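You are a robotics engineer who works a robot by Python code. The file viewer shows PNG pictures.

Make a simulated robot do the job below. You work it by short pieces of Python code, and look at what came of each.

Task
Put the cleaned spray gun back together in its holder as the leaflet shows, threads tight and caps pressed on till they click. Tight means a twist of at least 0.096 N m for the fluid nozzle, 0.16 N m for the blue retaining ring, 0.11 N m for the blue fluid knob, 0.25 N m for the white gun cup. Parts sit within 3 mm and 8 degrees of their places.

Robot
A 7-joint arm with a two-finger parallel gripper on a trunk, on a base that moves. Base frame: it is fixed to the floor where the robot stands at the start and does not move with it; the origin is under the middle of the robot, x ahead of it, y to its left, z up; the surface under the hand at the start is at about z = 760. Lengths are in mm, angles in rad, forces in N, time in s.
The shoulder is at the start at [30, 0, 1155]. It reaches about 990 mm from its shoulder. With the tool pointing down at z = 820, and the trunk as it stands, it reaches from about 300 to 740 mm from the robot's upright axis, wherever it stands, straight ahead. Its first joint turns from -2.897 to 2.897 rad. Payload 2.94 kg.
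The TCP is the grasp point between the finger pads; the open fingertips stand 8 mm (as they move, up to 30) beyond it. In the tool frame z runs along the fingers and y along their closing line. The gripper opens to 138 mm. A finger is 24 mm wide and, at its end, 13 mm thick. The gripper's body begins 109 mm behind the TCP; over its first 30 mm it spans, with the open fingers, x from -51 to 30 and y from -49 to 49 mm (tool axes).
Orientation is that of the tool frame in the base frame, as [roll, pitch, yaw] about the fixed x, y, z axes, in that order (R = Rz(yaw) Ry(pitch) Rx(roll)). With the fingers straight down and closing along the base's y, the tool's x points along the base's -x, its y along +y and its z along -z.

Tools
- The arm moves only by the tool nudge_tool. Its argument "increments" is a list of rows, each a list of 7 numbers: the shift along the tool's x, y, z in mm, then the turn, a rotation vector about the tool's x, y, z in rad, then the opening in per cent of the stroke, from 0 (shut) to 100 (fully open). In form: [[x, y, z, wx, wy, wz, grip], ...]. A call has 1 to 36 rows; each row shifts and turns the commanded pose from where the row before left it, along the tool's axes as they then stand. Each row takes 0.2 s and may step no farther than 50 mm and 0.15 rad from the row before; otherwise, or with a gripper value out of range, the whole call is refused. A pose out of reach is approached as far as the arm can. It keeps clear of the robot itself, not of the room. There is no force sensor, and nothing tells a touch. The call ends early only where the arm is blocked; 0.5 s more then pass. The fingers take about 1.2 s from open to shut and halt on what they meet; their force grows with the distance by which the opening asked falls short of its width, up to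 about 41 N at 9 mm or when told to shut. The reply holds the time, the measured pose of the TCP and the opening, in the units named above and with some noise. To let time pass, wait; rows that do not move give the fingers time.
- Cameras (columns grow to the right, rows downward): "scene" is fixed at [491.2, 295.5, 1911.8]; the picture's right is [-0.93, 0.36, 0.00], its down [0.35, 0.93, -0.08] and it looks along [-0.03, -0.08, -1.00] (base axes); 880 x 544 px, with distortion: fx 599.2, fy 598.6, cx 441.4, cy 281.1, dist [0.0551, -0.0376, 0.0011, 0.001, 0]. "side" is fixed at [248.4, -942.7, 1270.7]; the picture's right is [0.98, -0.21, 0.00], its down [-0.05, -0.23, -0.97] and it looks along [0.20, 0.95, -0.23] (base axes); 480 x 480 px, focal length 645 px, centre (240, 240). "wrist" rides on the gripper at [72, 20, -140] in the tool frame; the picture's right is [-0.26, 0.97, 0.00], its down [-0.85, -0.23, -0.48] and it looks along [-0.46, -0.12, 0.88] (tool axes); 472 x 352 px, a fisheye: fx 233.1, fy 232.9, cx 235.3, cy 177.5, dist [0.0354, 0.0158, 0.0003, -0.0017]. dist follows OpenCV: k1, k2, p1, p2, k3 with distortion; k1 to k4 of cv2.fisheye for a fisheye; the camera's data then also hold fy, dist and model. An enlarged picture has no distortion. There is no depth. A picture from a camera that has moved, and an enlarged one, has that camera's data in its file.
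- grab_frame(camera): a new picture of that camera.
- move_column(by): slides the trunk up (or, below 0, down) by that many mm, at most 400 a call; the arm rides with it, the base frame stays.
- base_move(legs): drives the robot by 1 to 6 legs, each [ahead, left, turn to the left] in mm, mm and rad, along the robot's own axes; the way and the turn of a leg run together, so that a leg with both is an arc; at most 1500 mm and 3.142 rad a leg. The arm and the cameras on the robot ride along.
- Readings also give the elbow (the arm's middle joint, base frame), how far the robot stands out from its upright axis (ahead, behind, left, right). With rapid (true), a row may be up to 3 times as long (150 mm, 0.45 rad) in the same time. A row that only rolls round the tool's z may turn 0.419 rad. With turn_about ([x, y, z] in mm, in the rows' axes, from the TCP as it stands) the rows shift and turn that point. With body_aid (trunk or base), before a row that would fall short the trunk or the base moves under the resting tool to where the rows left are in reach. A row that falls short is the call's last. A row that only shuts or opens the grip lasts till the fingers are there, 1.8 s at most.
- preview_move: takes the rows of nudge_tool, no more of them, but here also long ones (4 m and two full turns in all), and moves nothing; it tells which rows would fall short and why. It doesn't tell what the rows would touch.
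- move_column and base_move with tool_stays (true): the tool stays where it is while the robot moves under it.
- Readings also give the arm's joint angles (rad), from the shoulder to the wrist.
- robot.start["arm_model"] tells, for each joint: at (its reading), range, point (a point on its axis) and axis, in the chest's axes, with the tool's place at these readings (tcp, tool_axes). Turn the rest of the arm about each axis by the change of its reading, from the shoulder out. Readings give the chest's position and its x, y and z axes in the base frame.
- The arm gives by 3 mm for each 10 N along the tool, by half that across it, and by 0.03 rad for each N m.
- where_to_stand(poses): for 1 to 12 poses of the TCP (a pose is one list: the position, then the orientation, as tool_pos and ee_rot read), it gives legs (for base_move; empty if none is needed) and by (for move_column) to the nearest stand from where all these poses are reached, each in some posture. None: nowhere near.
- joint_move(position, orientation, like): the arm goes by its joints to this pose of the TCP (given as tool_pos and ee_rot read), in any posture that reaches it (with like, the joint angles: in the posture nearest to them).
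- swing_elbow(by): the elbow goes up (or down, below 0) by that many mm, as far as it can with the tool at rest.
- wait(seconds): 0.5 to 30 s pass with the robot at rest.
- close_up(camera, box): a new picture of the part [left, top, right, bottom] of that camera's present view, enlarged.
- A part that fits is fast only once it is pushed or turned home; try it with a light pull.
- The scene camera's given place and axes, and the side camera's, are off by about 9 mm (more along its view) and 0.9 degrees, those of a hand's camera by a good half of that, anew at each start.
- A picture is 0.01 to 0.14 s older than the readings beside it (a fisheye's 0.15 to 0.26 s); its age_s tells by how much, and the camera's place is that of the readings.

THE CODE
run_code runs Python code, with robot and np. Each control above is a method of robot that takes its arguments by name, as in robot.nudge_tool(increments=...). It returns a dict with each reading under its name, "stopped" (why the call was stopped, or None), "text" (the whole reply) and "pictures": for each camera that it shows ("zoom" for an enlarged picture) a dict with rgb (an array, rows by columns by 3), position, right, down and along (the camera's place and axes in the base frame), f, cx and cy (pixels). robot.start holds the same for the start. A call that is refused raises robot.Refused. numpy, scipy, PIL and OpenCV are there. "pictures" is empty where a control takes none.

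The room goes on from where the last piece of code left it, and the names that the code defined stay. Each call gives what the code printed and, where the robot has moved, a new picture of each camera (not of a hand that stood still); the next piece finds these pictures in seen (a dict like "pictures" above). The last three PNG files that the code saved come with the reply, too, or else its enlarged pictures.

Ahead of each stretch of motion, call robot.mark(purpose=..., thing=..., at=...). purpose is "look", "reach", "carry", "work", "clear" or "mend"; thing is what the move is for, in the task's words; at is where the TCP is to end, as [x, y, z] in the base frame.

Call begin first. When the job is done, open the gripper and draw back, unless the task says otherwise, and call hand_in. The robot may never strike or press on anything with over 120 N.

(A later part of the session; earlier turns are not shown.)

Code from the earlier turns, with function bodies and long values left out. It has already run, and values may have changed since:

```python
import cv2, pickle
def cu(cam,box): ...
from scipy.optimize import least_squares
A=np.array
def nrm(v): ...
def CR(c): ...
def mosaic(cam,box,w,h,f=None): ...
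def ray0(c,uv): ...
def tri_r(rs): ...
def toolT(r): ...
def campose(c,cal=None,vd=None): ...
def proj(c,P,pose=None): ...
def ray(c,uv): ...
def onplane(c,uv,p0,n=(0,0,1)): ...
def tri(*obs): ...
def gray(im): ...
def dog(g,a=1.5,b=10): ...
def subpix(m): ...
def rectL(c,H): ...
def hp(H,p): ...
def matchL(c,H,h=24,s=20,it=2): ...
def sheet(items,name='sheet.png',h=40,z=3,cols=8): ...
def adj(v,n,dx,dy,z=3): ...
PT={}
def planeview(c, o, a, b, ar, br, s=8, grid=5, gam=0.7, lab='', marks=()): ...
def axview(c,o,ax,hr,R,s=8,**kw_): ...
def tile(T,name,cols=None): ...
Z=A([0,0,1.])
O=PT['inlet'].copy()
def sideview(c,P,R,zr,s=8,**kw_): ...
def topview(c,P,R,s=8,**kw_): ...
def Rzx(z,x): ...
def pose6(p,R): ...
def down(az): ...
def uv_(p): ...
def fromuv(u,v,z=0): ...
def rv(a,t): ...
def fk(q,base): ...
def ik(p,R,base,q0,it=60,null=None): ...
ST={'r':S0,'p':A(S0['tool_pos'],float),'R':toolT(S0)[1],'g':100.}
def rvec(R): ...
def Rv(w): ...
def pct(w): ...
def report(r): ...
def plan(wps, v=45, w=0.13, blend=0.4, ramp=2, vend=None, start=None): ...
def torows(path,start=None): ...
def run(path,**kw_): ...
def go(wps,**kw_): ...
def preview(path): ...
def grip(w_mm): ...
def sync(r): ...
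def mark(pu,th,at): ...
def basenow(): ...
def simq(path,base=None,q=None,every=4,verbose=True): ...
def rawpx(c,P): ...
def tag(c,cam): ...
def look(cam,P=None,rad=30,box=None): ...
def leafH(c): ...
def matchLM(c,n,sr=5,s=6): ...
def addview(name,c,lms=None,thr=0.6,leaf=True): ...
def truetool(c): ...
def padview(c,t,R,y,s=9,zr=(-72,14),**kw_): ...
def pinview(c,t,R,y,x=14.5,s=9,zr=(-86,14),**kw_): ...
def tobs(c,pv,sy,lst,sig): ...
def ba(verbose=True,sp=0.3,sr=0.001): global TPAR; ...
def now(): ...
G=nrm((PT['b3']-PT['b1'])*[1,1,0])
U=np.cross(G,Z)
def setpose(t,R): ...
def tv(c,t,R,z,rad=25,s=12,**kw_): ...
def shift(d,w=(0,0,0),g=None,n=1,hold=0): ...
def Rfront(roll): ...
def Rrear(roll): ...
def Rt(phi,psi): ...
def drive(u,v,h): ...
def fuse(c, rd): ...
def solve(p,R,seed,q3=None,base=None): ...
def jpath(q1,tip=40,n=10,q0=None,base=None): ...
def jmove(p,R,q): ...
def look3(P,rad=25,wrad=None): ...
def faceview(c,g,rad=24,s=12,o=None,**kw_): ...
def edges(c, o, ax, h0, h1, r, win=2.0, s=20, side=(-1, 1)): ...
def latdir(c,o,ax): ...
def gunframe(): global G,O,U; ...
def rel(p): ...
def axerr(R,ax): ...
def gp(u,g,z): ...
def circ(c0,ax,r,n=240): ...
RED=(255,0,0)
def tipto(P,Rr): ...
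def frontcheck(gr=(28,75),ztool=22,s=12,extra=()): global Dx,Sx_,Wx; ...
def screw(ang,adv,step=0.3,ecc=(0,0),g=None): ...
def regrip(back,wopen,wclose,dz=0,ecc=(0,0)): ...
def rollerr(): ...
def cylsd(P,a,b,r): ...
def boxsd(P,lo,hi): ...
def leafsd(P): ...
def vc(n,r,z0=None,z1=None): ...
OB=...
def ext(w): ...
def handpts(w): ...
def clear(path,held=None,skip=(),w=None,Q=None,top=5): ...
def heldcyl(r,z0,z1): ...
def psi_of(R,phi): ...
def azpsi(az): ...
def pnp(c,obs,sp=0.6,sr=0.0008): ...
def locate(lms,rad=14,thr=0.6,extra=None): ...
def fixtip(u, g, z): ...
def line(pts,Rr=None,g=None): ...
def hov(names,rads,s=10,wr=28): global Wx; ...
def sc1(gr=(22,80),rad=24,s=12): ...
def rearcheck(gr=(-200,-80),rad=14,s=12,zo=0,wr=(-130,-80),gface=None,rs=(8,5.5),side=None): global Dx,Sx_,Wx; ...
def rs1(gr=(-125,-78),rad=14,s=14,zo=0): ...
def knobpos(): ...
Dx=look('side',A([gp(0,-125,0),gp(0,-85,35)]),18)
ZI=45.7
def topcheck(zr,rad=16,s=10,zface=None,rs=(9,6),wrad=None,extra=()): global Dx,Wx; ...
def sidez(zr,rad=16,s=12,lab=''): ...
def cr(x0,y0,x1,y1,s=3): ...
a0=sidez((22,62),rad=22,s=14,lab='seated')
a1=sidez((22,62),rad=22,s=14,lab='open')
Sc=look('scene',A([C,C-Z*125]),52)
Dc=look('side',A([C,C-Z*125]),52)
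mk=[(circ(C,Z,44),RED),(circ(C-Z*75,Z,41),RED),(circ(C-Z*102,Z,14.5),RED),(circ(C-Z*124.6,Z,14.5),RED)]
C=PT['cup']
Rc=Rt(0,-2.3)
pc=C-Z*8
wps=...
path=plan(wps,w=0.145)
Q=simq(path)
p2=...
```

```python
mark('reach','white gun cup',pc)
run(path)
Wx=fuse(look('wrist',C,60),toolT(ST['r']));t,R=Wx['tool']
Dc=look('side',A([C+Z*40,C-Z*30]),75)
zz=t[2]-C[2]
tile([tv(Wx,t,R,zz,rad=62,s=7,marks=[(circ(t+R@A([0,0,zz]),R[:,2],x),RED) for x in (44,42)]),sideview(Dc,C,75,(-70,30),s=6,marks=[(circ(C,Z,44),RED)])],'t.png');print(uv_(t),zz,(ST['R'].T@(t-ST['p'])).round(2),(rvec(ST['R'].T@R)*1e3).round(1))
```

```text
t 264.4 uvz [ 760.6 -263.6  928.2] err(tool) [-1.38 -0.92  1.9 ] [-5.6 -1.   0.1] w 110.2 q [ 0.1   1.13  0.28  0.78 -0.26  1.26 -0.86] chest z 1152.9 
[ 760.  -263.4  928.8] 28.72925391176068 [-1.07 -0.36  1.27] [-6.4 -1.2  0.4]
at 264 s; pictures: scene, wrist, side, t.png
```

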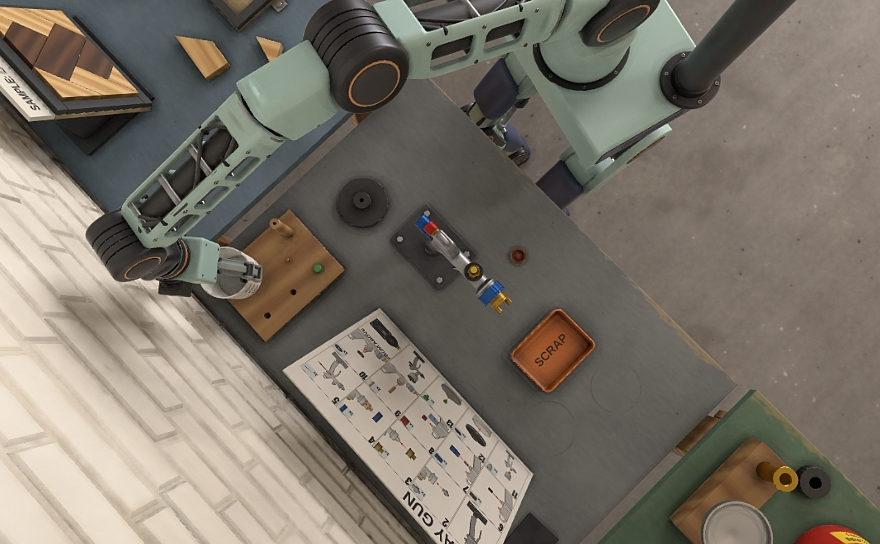

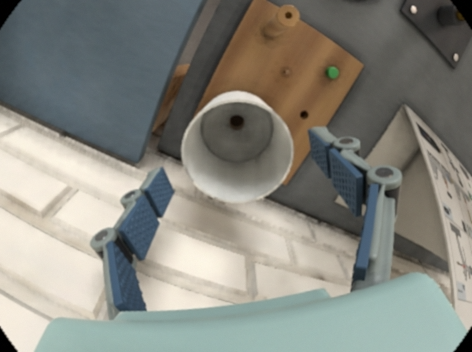

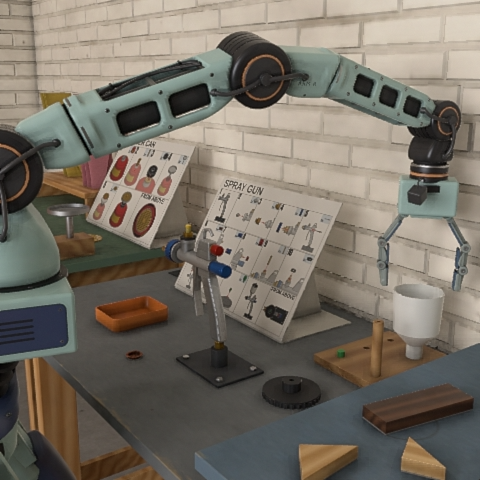

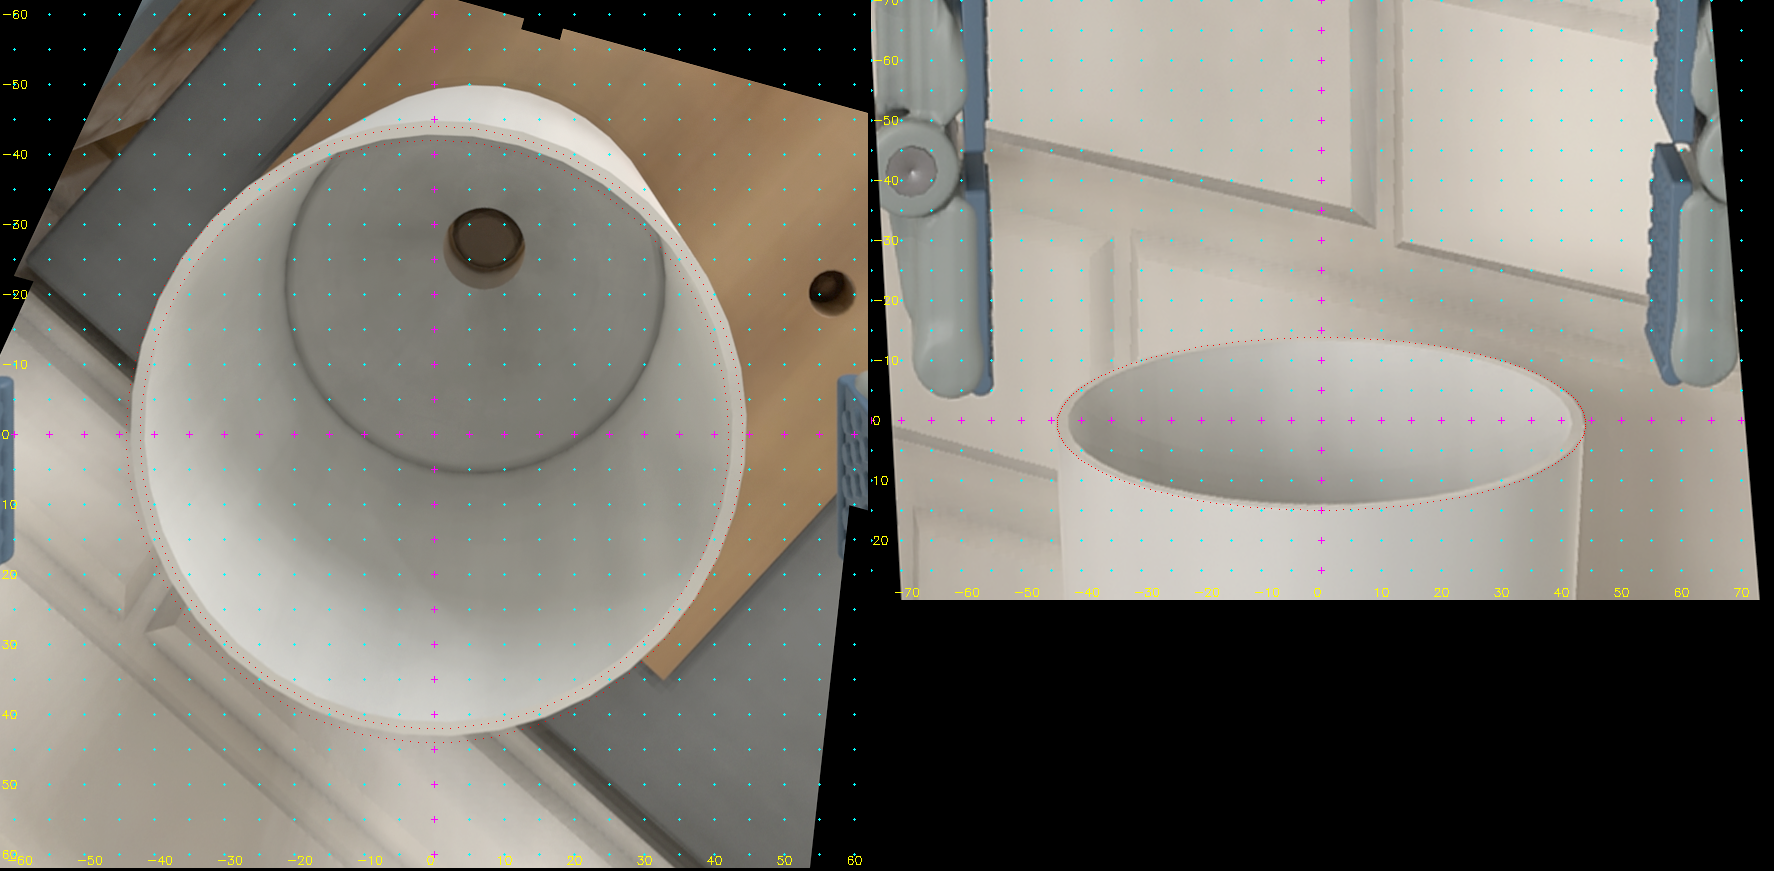

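```python
Cc=t+R@A([0.85,0.65,zz]);print(Cc-C)
Rm=ST['R']@Rv(0.6*rvec(ST['R'].T@R));setpose(t,Rm)
pc=Cc-Z*2.5
mark('reach','white gun cup',pc)
go([(pc+Z*14,Rc,pct(104),9),(pc,Rc,pct(98),7)])
Wx=fuse(look('wrist',C,62),toolT(ST['r']));t,R=Wx['tool']
Dc=look('side',A([C+Z*30,C-Z*40]),70)
zz=-2.5
tile([tv(Wx,t,R,zz,rad=58,s=7,marks=[(circ(t+R@A([0,0,zz]),R[:,2],x),RED) for x in (44,42)]),sideview(Dc,C,70,(-40,50),s=6,marks=[(circ(C,Z,44),RED)])],'t.png');print(uv_(t),t[2]-C[2],(ST['R'].T@(t-ST['p'])).round(2),(rvec(ST['R'].T@R)*1e3).round(1))
```

```text
[-0.325  0.432  0.004]
t 266.1 uvz [ 758.8 -263.3  897.3] err(tool) [-0.    0.07  0.3 ] [ 0.6 -2.   1.1] w 97.8 q [ 0.1   1.15  0.27  0.82 -0.27  1.19 -0.86] chest z 1152.9 
[ 758.2 -263.6  897.8] -2.3417797669665106 [ 0.61  0.23 -0.15] [ 0.  -1.3  1.4]
at 266 s; pictures: scene, wrist, side, t.png
```

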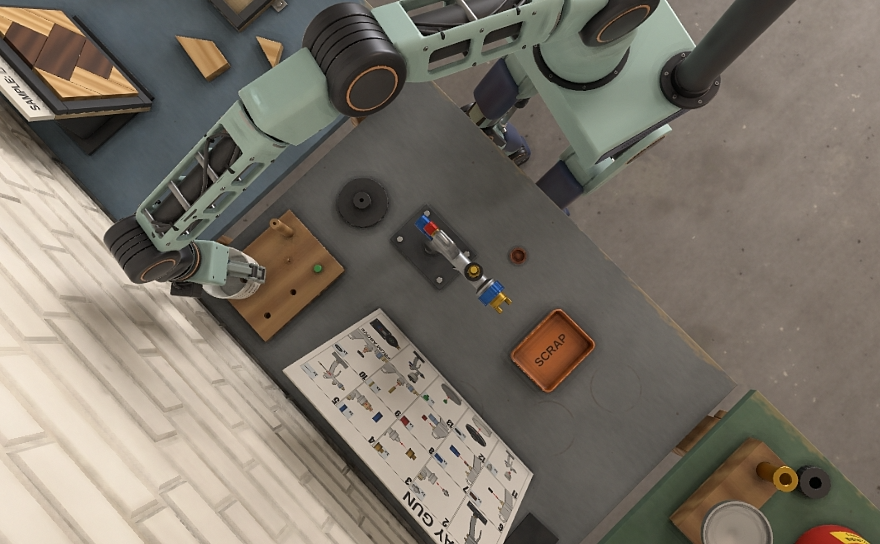

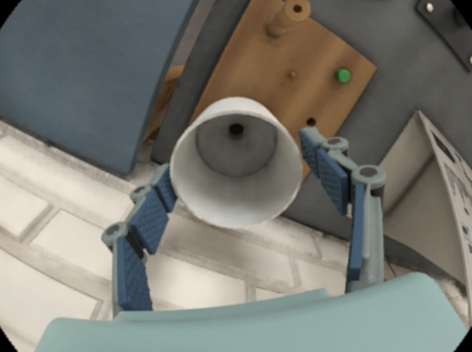

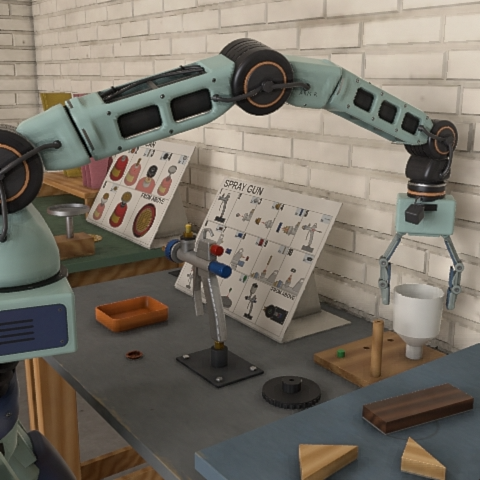

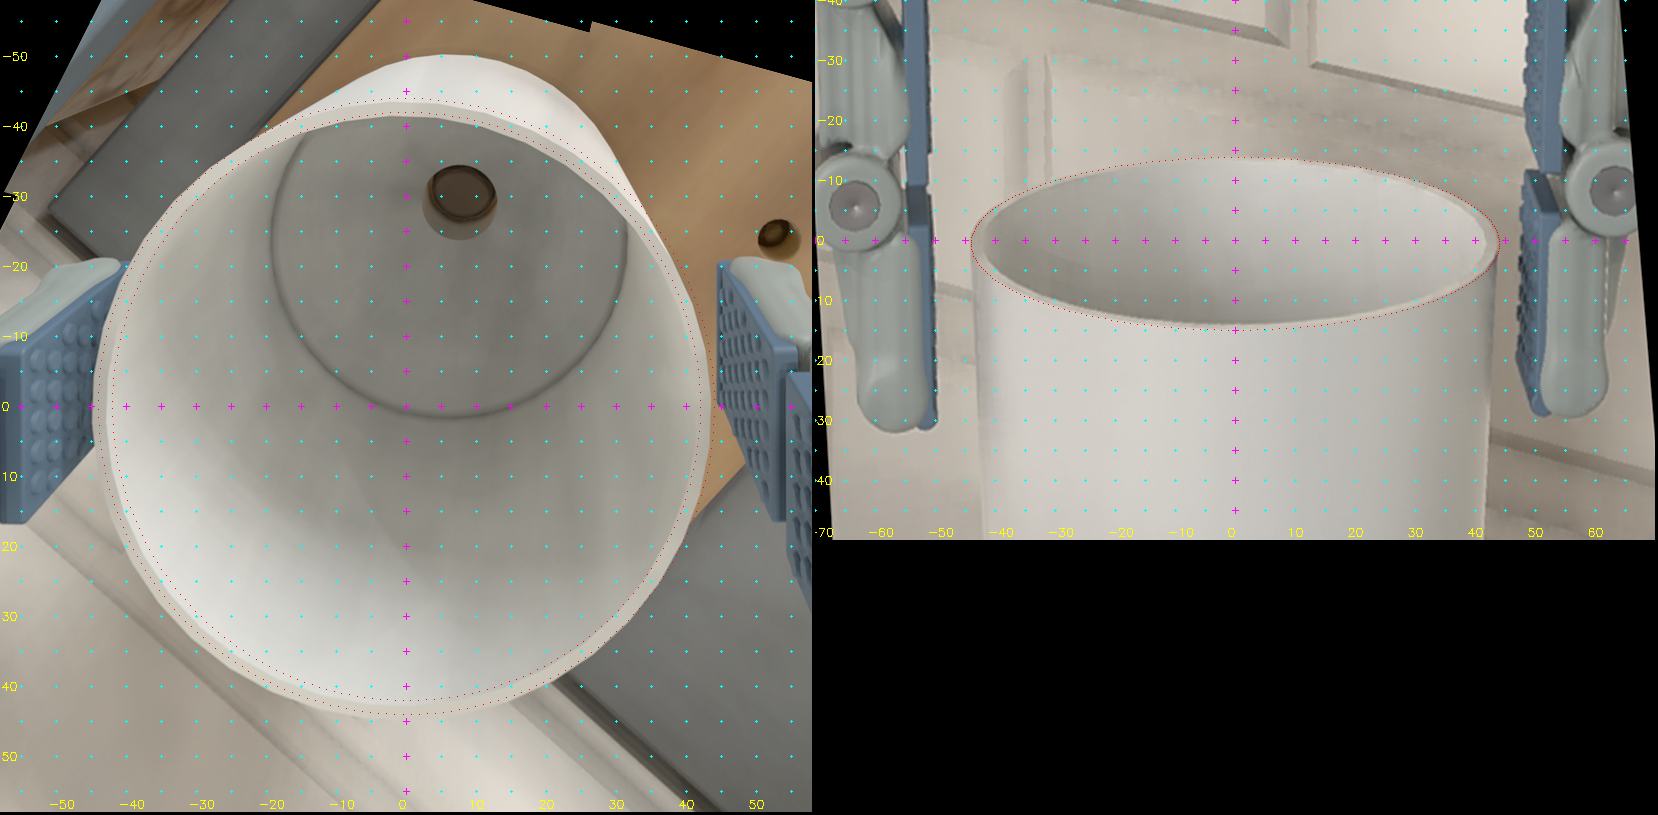

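```python
def edgecirc(c,o,a,b,r,sgn,sr=2.0,n=120,th0=0,th1=2*np.pi,ch=None,minc=1.0):
    # fit circle in plane (o,a,b) to the radial edge of sign sgn (brighter outward=+1) near radius r
    th=np.linspace(th0,th1,n,endpoint=False);ce=np.zeros(2);rr=r
    for it in range(3):
        rs=rr+np.arange(-sr,sr,0.05)
        xy=ce+rs[None,:,None]*np.stack([np.cos(th),np.sin(th)],1)[:,None,:]
        uv=proj(c,o+xy[...,:1]*a+xy[...,1:]*b).astype(np.float32)
        I=cv2.remap(c['rgb'],uv[...,0],uv[...,1],cv2.INTER_CUBIC).astype(np.float32);I=I.mean(2) if ch is None else I@A(ch,np.float32)
        I=cv2.GaussianBlur(I,(0,0),sigmaX=3,sigmaY=0.5)
        Gd=(np.gradient(I,axis=1)*20*sgn) if sgn in(1,-1) else (np.abs(np.gradient(I,axis=1))*20 if sgn==0 else -(I-I.mean(1,keepdims=True)))
        k=Gd[:,3:-3].argmax(1)+3;ok=Gd[np.arange(n),k]>minc;pts=xy[np.arange(n),k][ok]
        s=least_squares(lambda x:np.hypot(*(pts-x[:2]).T)-x[2],[*ce,rr],loss='cauchy',f_scale=0.12);ce,rr=s.x[:2],s.x[2];sr=max(sr*0.6,0.8)
    return ce,rr,float(np.median(np.abs(s.fun))),int((np.abs(s.fun)<0.25).sum())
def cupfit(c,z0=-2.5,show=True):
    t,R=c['tool'];out=[]
    for z,r,sg,kw in[(z0,44,0,dict(sr=1.2)),(z0+73,39.3,2,dict(th0=1.0,th1=2*np.pi-1.0)),(z0+101,9.3,1,dict(sr=2.5))]:
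        ce,rr,e,k=edgecirc(c,t+R@A([0,0,z]),R[:,0],R[:,1],r,sg,**kw);out.append((ce,rr,z))
        if show: print('z',z,'x,y',ce.round(2),'r',round(rr,2),'e',round(e,2),k)
    return out
cupfit(Wx)
grip(83.5)
Wx=fuse(look('wrist',C,62),toolT(ST['r']));t,R=Wx['tool']
Dc=look('side',A([C+Z*20,C-Z*125]),66)
f=cupfit(Wx)
tile([tv(Wx,t,R,-2.5,rad=55,s=7,marks=[(circ(t+R@A([*ce,z]),R[:,2],r),RED) for ce,r,z in f]),sideview(Dc,C,62,(-25,138),s=5.5,marks=mk)],'t.png');print(uv_(t),t[2]-C[2],(ST['R'].T@(t-ST['p'])).round(2),(rvec(ST['R'].T@R)*1e3).round(1))
```

```text
z -2.5 x,y [-0.63 -0.69] r 44.15 e 0.05 114
z 70.5 x,y [-0.81 -0.81] r 38.98 e 0.05 106
z 98.5 x,y [-0.63 -0.73] r 9.41 e 0.0 112
t 266.9 uvz [ 758.8 -263.3  897.4] err(tool) [-0.    0.07  0.2 ] [ 0.6 -2.   1.1] w 84.4 q [ 0.1   1.15  0.27  0.82 -0.27  1.19 -0.86] chest z 1152.9 
z -2.5 x,y [-0.42 -0.21] r 44.05 e 0.05 104
z 70.5 x,y [-0.67 -0.58] r 38.9 e 0.05 108
z 98.5 x,y [-0.44 -0.55] r 9.39 e 0.0 111
[ 758.3 -263.6  897.9] -2.2384619805352486 [ 0.59  0.18 -0.26] [ 0.1 -1.4  1.4]
at 267 s; pictures: scene, wrist, side, t.png
```

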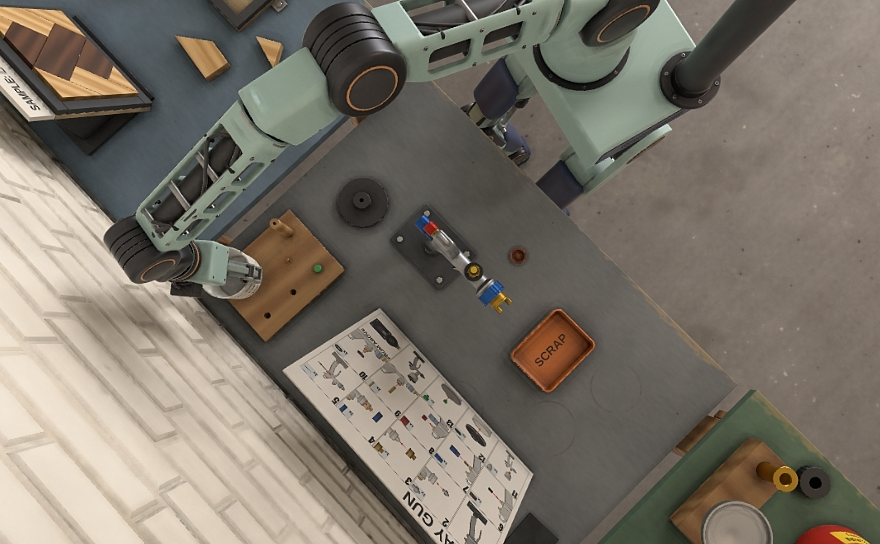

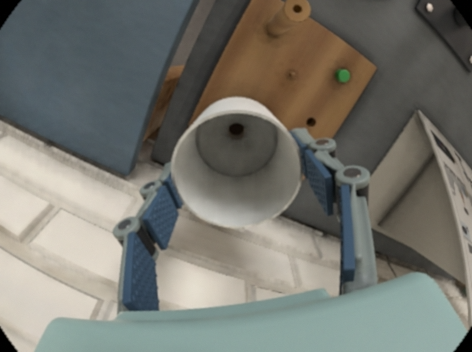

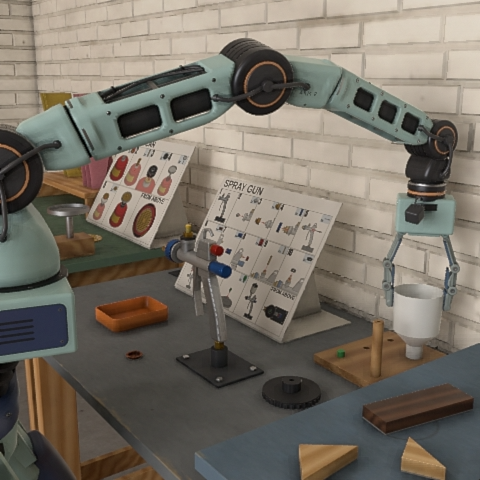

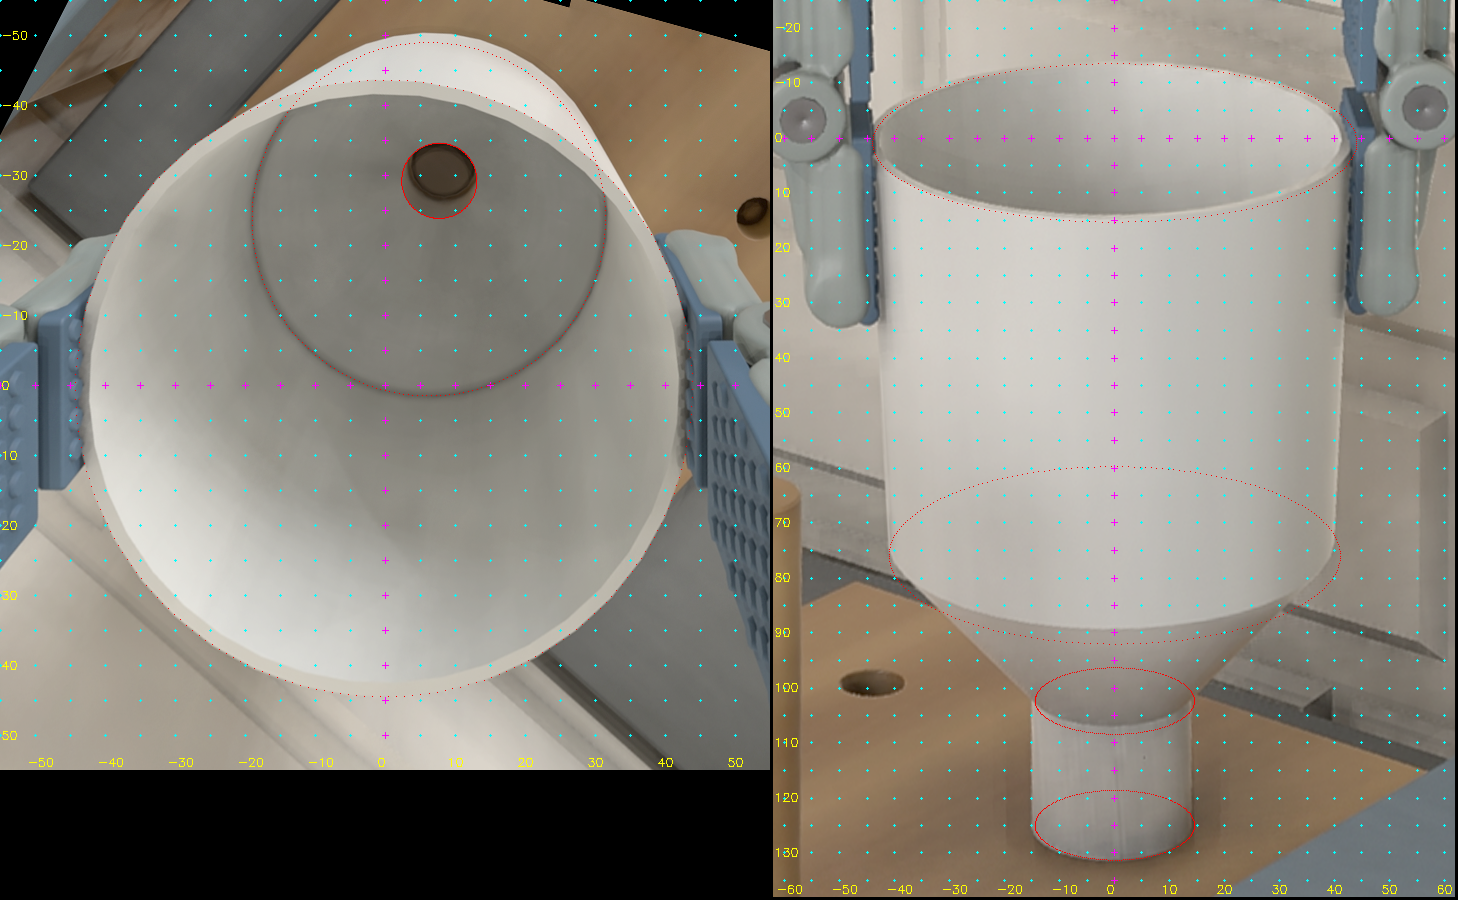

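```python
grip(78.5)
Wx=fuse(look('wrist',C,62),toolT(ST['r']));t,R=Wx['tool']
f=cupfit(Wx)
del OB['cup']
TIP=A([-0.45,-0.55,122.6])
HC=np.vstack([heldcyl(44,-2.5,71),heldcyl(28,84,85),heldcyl(14.5,98,122.6)])
Rs0=Rt(0,-4.71)
wps=[(ST['p']+Z*36,Rc,None,11),(fromuv(735,-245)+Z*1010,Rt(0,-2.55),None,35),(fromuv(625,-120)+Z*1135,Rt(0,-3.5),None,42),(tipto(gp(14,-6,96),Rs0),Rt(0,-4.62),None,40),(tipto(gp(0,0,78),Rs0),Rs0,None,20),(tipto(gp(0,0,64),Rs0),Rs0,None,6)]
path=plan(wps,w=0.14);Q=simq(path);clear(path,Q=Q,held=HC,w=84,top=8);preview(path)
tile([tv(Wx,t,R,-2.5,rad=55,s=5,marks=[(circ(t+R@A([*ce,z]),R[:,2],r),RED) for ce,r,z in f])],'t.png')
```

```text
t 267.5 uvz [ 758.8 -263.3  897.6] err(tool) [-0.    0.07 -0.  ] [ 0.6 -2.   1.1] w 84.4 q [ 0.1   1.15  0.27  0.82 -0.27  1.19 -0.86] chest z 1152.9 
z -2.5 x,y [-0.35 -0.18] r 44.01 e 0.05 103
z 70.5 x,y [-0.64 -0.56] r 38.88 e 0.05 108
z 98.5 x,y [-0.4  -0.53] r 9.39 e 0.0 110
0 [ 758.8 -263.3  901.3] [ 0.1   1.15  0.27  0.82 -0.27  1.2  -0.86] elbow [ 424.6 -211.1 1269.2] 
4 [ 751.4 -257.7  957.1] [ 0.11  1.05  0.3   0.86 -0.27  1.26 -0.92] elbow [ 411.2 -208.7 1303.1] 
8 [ 696.8 -201.6 1053.4] [ 0.16  0.75  0.43  1.17 -0.3   1.28 -1.3 ] elbow [ 352.2 -196.2 1394.6] 
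12 [ 631.2 -128.3 1119.8] [ 0.21  0.51  0.6   1.42 -0.29  1.3  -1.7 ] elbow [ 288.2 -176.1 1452.8] 
16 [ 559.6  -55.4 1147.7] [ 0.28  0.32  0.79  1.64 -0.23  1.28 -2.12] elbow [ 228.3 -151.9 1487.4] 
20 [ 485.9   17.3 1162.1] [ 0.33  0.13  0.96  1.8  -0.11  1.26 -2.57] elbow [ 169.7 -118.  1507.3] 
24 [ 463.1   31.9 1133.8] [ 0.34  0.1   0.99  1.92 -0.09  1.17 -2.69] elbow [ 158.8 -110.4 1509.5] 
25 [ 463.1   31.9 1131.8] [ 0.33  0.1   0.99  1.92 -0.09  1.17 -2.69] elbow [ 159.7 -110.9 1509.3] 
clearance [((3.7, 0), 'board'), ((8.8, 25), 'filter'), ((17.7, 0), 'table'), ((18.6, 25), 'inlettop'), ((29.8, 25), 'head'), ((32.0, 25), 'inlet'), ((32.5, 0), 'wall'), ((36.5, 19), 'hook')] rows 26
26 rows; every row is in reach
at 268 s; pictures: scene, wrist, side, t.png
```

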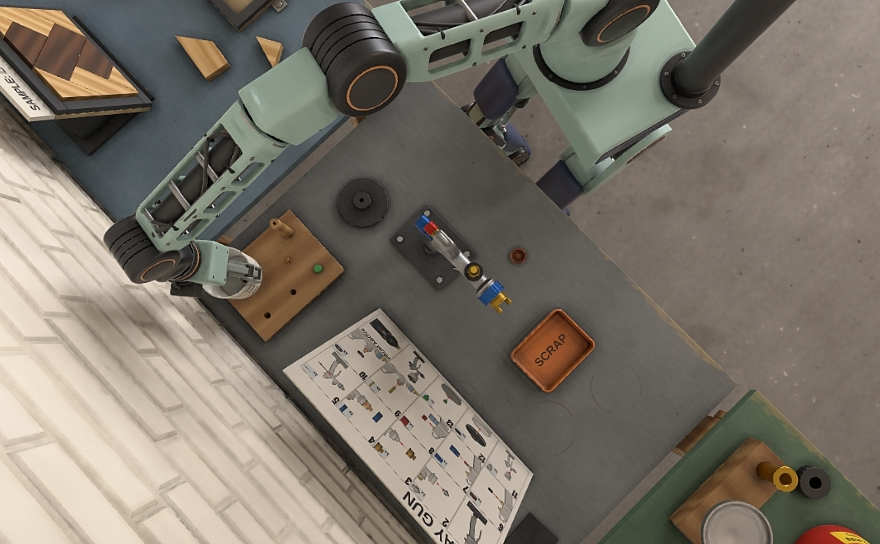

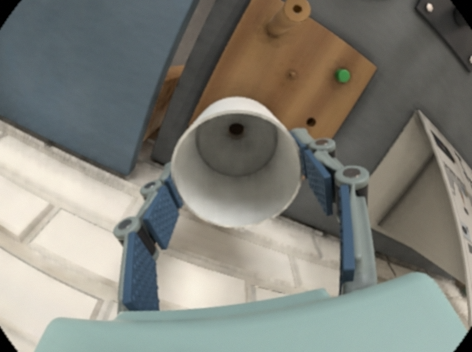

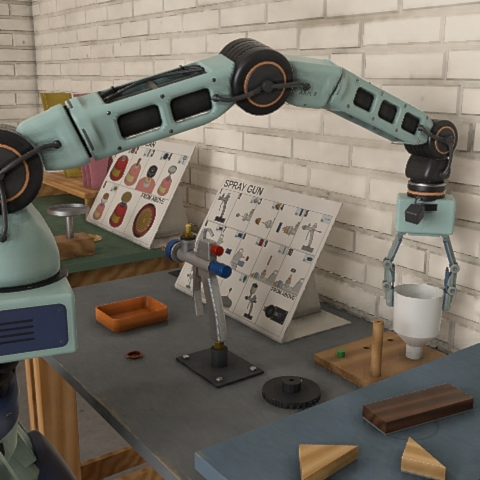

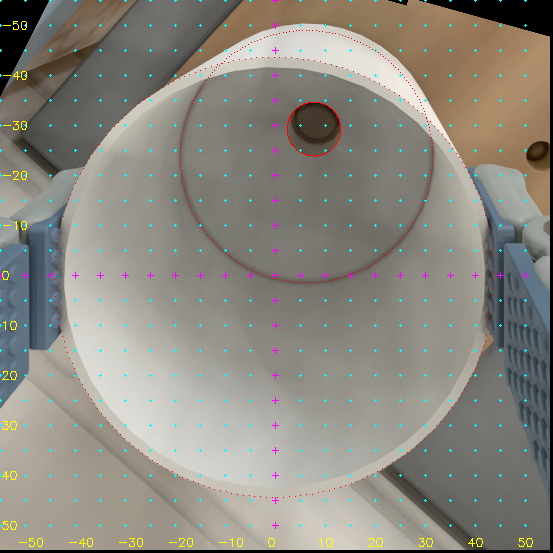

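```python
mark('carry','white gun cup',tipto(gp(0,0,42),Rs0))
run(path)
def cupcheck(zr=(28,95),lms=('b1','b2','b3','b4','green','lid')):
    global Wx,Dx
    c=fuse(look('wrist',box=[60,20,420,300]),toolT(ST['r']));Wx=c
    f=cupfit(c);t,R=c['tool']
    print('fused tip',rel(t+R@TIP),'cmd',rel(ST['p']+ST['R']@TIP),'tilt',(A([R[:,2]@U,R[:,2]@G])*1e3).round(1))
    Dx=look('side',A([O+Z*zr[0],O+Z*170]),50);bd=nrm(np.cross(O-campose(Dx)[0],Z))
    tile([planeview(Dx,O,bd,-Z,(-24,24),(-zr[1],-zr[0]),12,lab='side'),planeview(Dx,O,bd,-Z,(-62,62),(-205,-25),4.5,lab='side'),planeview(c,O+Z*20,U,-G,(-60,60),(-110,130),3.4,grid=10)],'t.png')
    return c,f
c,f=cupcheck()
```

```text
t 273.0 uvz [ 462.4   32.2 1130. ] err(tool) [-0.74 -0.27  1.78] [-0.6 -0.   2.1] w 84.4 q [ 0.3   0.09  0.95  1.93 -0.08  1.16 -2.69] chest z 1152.9 
z -2.5 x,y [-0.32 -0.18] r 44.01 e 0.05 101
z 70.5 x,y [-0.71 -0.5 ] r 38.86 e 0.05 103
z 98.5 x,y [ 0.09 -0.38] r 8.95 e 0.13 79
fused tip [-0.85  0.97 62.51] cmd [ 0.  0. 64.] tilt [-0.5 -0.5]
at 273 s; pictures: scene, wrist, side, t.png
```

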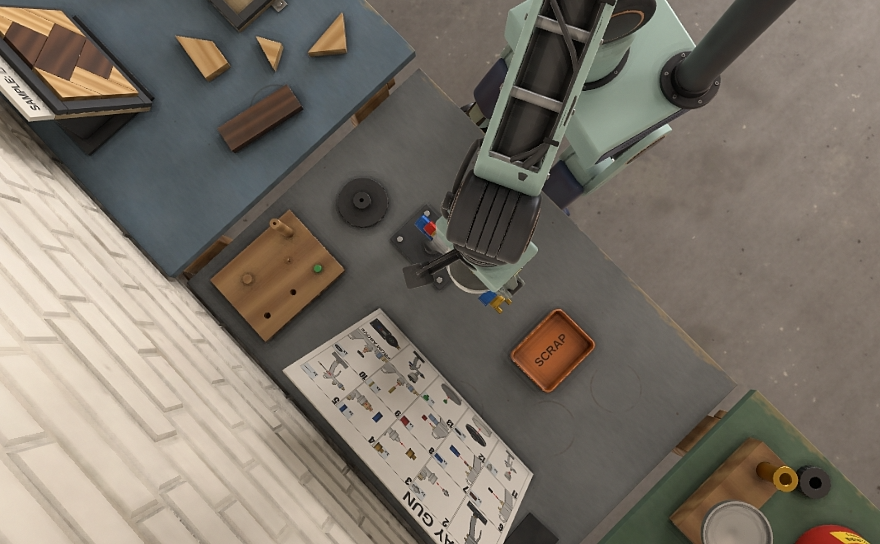

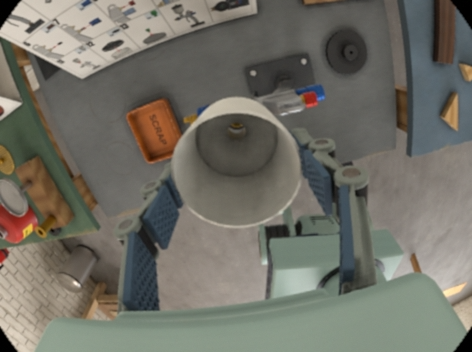

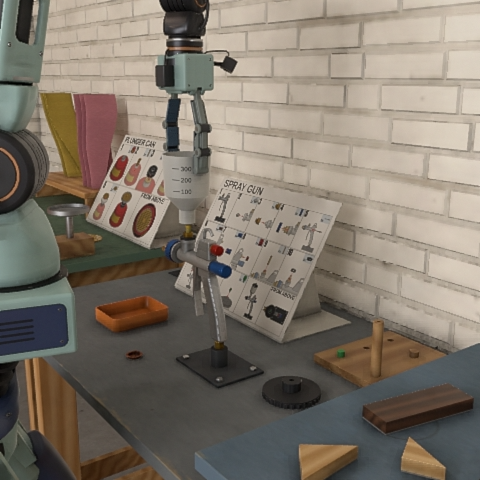

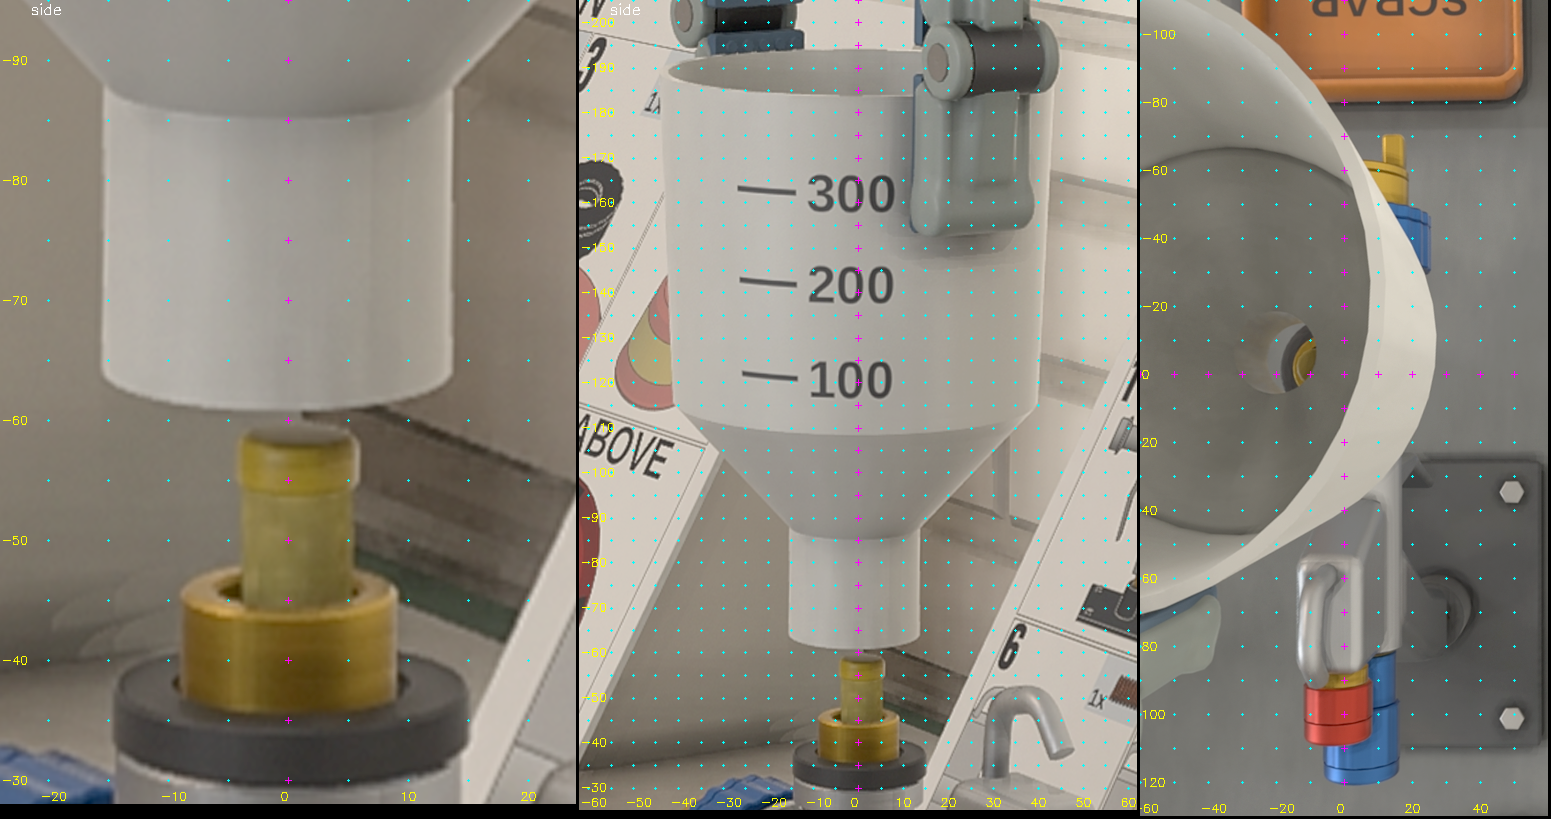

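```python
def neckview(c,z=ZI):
    t,R=c['tool']
    ms=[(circ(O+Z*ZI,Z,x),RED) for x in(9,6)]+[(circ(O+Z*37.4,Z,14.8),(0,255,0)),(circ(t+R@TIP,R[:,2],9.4),(0,128,255))]
    return planeview(c,O+Z*z,U,-G,(-22,10),(-16,16),24,marks=ms)
c,t,R=locate(['b1','b2','b3','b4','lid','green'],extra=[O+Z*45])
print('pnp tip',rel(t+R@TIP),'tilt',(A([R[:,2]@U,R[:,2]@G])*1e3).round(1))
tile([neckview(Wx),neckview(c)],'t.png')
```

```text
['b2', 'b4', 'lid']
vd [-0.82 -0.21  0.19 -0.2   0.39 -0.31] res [0.5 0.5 0.4]
true-cmd [-1.63 -1.16  1.3 ] [-0.5 -1.   3.4]
pnp tip [-1.74  1.1  62.7 ] tilt [-1.  -0.5]
at 273 s; pictures: t.png
```

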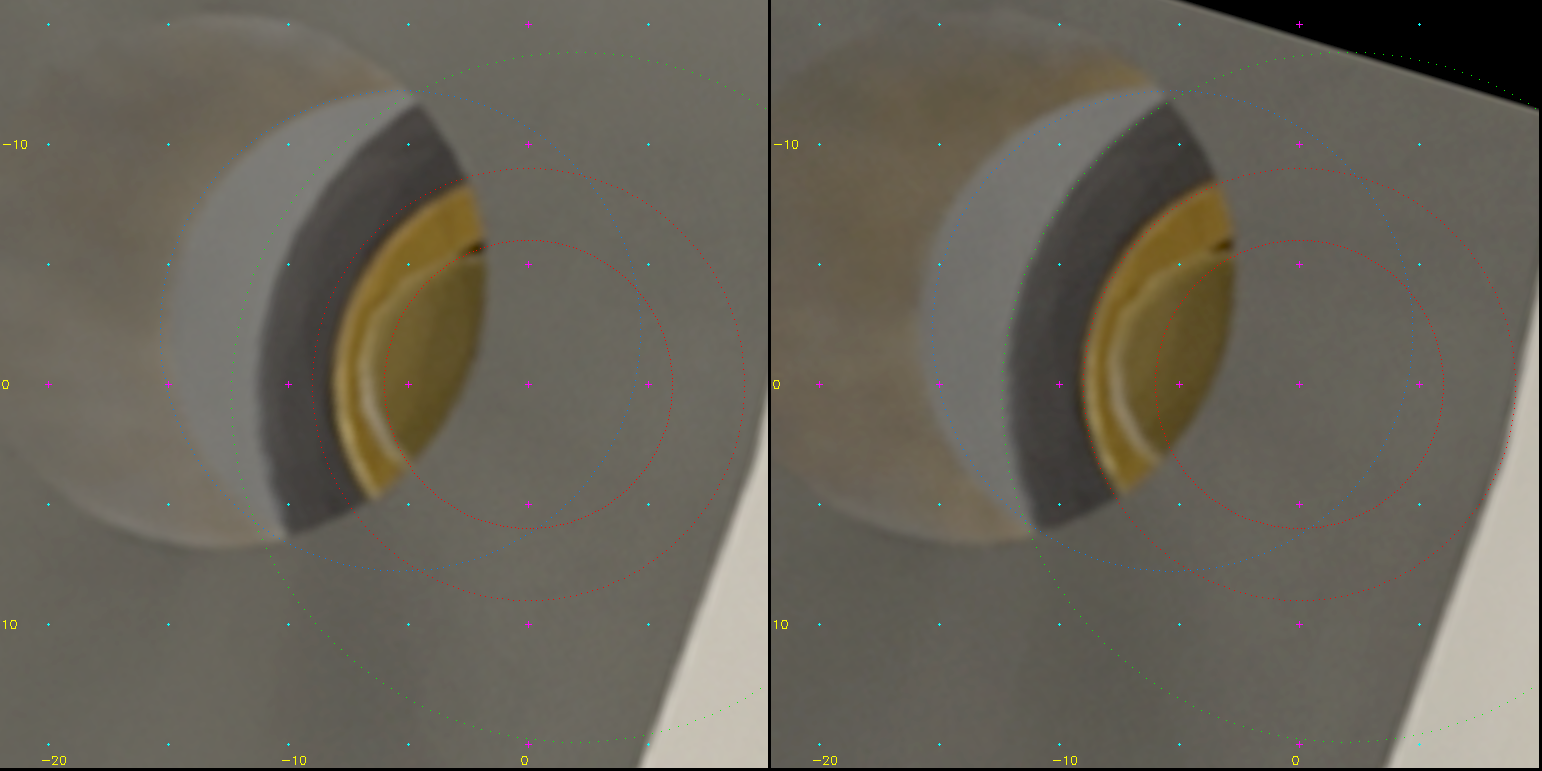

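```python
fixtip(-0.8,0.6,64.2)
line([(-0.3,0.25,63),(0,0,60.5),(0,0,57.3),(0,0,54),(0,0,51),(0,0,48.8),(0,0,47.6)])
def cupcheck2(zr=(28,75)):
    global Dx,Wx
    c,t,R=locate(['b2','b4','lid'],extra=[O+Z*45,ST['p']+ST['R']@A([-45,0,0]),ST['p']+ST['R']@A([0,-45,0]),ST['p']+ST['R']@A([0,45,0])]);Wx=c
    print('pnp tip',rel(t+R@TIP),'cmd',rel(ST['p']+ST['R']@TIP),'tilt',(A([R[:,2]@U,R[:,2]@G])*1e3).round(1))
    ms=[(circ(O+Z*ZI,Z,x),RED) for x in(9,6)]+[(circ(t+R@TIP,R[:,2],9.3),(0,128,255))]
    Dx=look('side',A([O+Z*zr[0],O+Z*zr[1]]),26);bd=nrm(np.cross(O-campose(Dx)[0],Z))
    tile([planeview(Dx,O,bd,-Z,(-22,22),(-zr[1],-zr[0]),15,lab='side'),planeview(c,O+Z*ZI,U,-G,(-20,12),(-16,16),22,marks=ms)],'t.png');return c
c=cupcheck2()
```

```text
t 274.7 uvz [ 462.1   31.7 1113. ] err(tool) [-1.07  0.25  2.38] [-0.6 -1.   2.1] w 84.4 q [ 0.29  0.12  0.95  1.96 -0.11  1.12 -2.67] chest z 1152.9 
['b2', 'b4', 'lid']
vd [ 0.06  0.33  0.12  0.13 -0.09 -0.18] res [0.2 0.9 0.5]
true-cmd [-1.07 -0.54  1.75] [-0.7 -1.2  3.5]
pnp tip [-1.22  0.45 45.85] cmd [ 0.   0.  47.6] tilt [-1.2 -0.7]
at 275 s; pictures: scene, wrist, side, t.png
```

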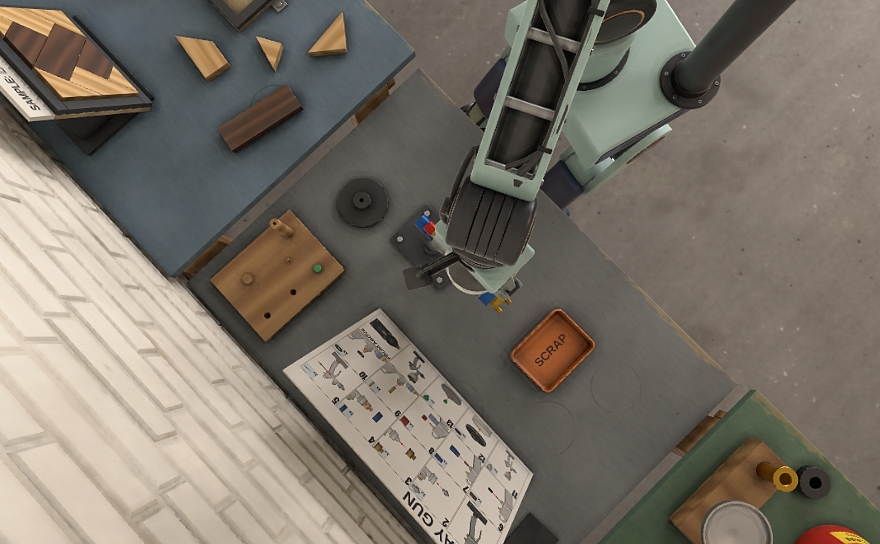

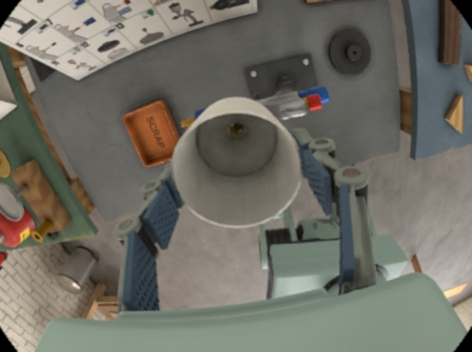

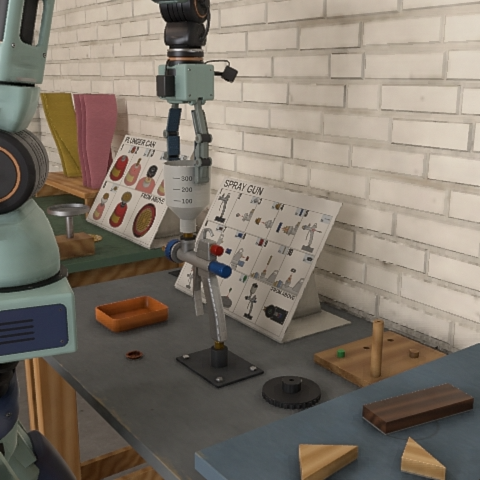

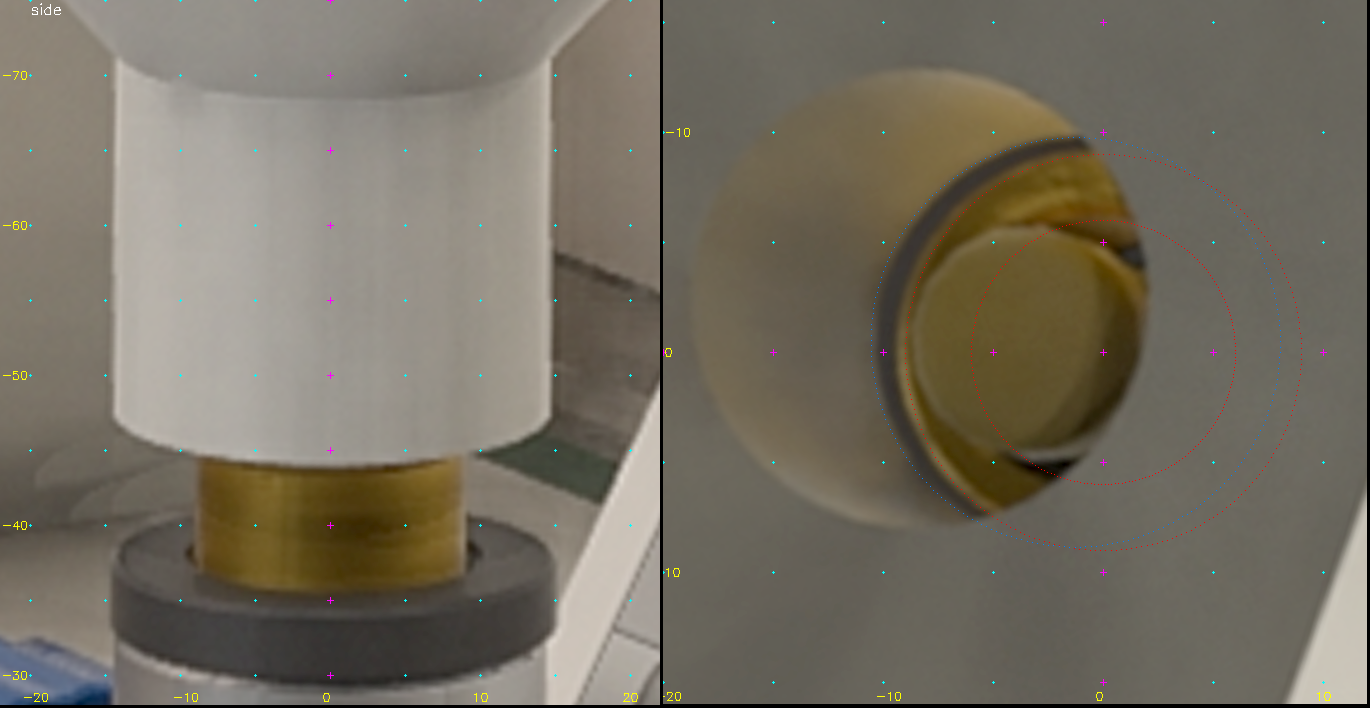

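```python
fixtip(0,0,47.2)
line([(0,0,46.3),(0,0,45),(0,0,43.6),(0,0,42.2),(0,0,41),(0,0,40.2)])
def cupside(lab='',zr=(26,60)):
    Dx=look('side',A([O+Z*zr[0],O+Z*190]),52);bd=nrm(np.cross(O-campose(Dx)[0],Z))
    T=[planeview(Dx,O,bd,-Z,(-19,19),(-zr[1],-zr[0]),18,lab=lab),planeview(Dx,O,bd,-Z,(-62,62),(-185,-25),3.8)]
    # front-edge profile
    zz=np.arange(28,48,0.05);xs=np.arange(-3,3,0.25);uv=proj(Dx,O+xs[None,:,None]*bd+zz[:,None,None]*Z).astype(np.float32)
    I=cv2.remap(Dx['rgb'],uv[...,0],uv[...,1],cv2.INTER_CUBIC).astype(float)[...,2].mean(1);g=np.gradient(cv2.GaussianBlur(I[:,None],(0,0),2)[:,0]);g[zz<31]=0
    ze=zz[g.argmax()]+3.45;print(lab,'neck bottom z %.2f'%ze,'cmd %.2f'%rel(ST['p']+ST['R']@TIP)[2],'rollerr %.1f'%rollerr());return T,ze
T,ze=cupside('down');tile(T,'t.png')
```

```text
t 276.2 uvz [ 462.2   32.1 1112.7] err(tool) [-0.91 -0.12 -4.72] [1.6 2.  2.1] w 84.4 q [ 0.28  0.13  0.95  1.96 -0.11  1.11 -2.66] chest z 1153.6 
down neck bottom z 45.70 cmd 40.20 rollerr 2.1
at 276 s; pictures: scene, wrist, side, t.png
```

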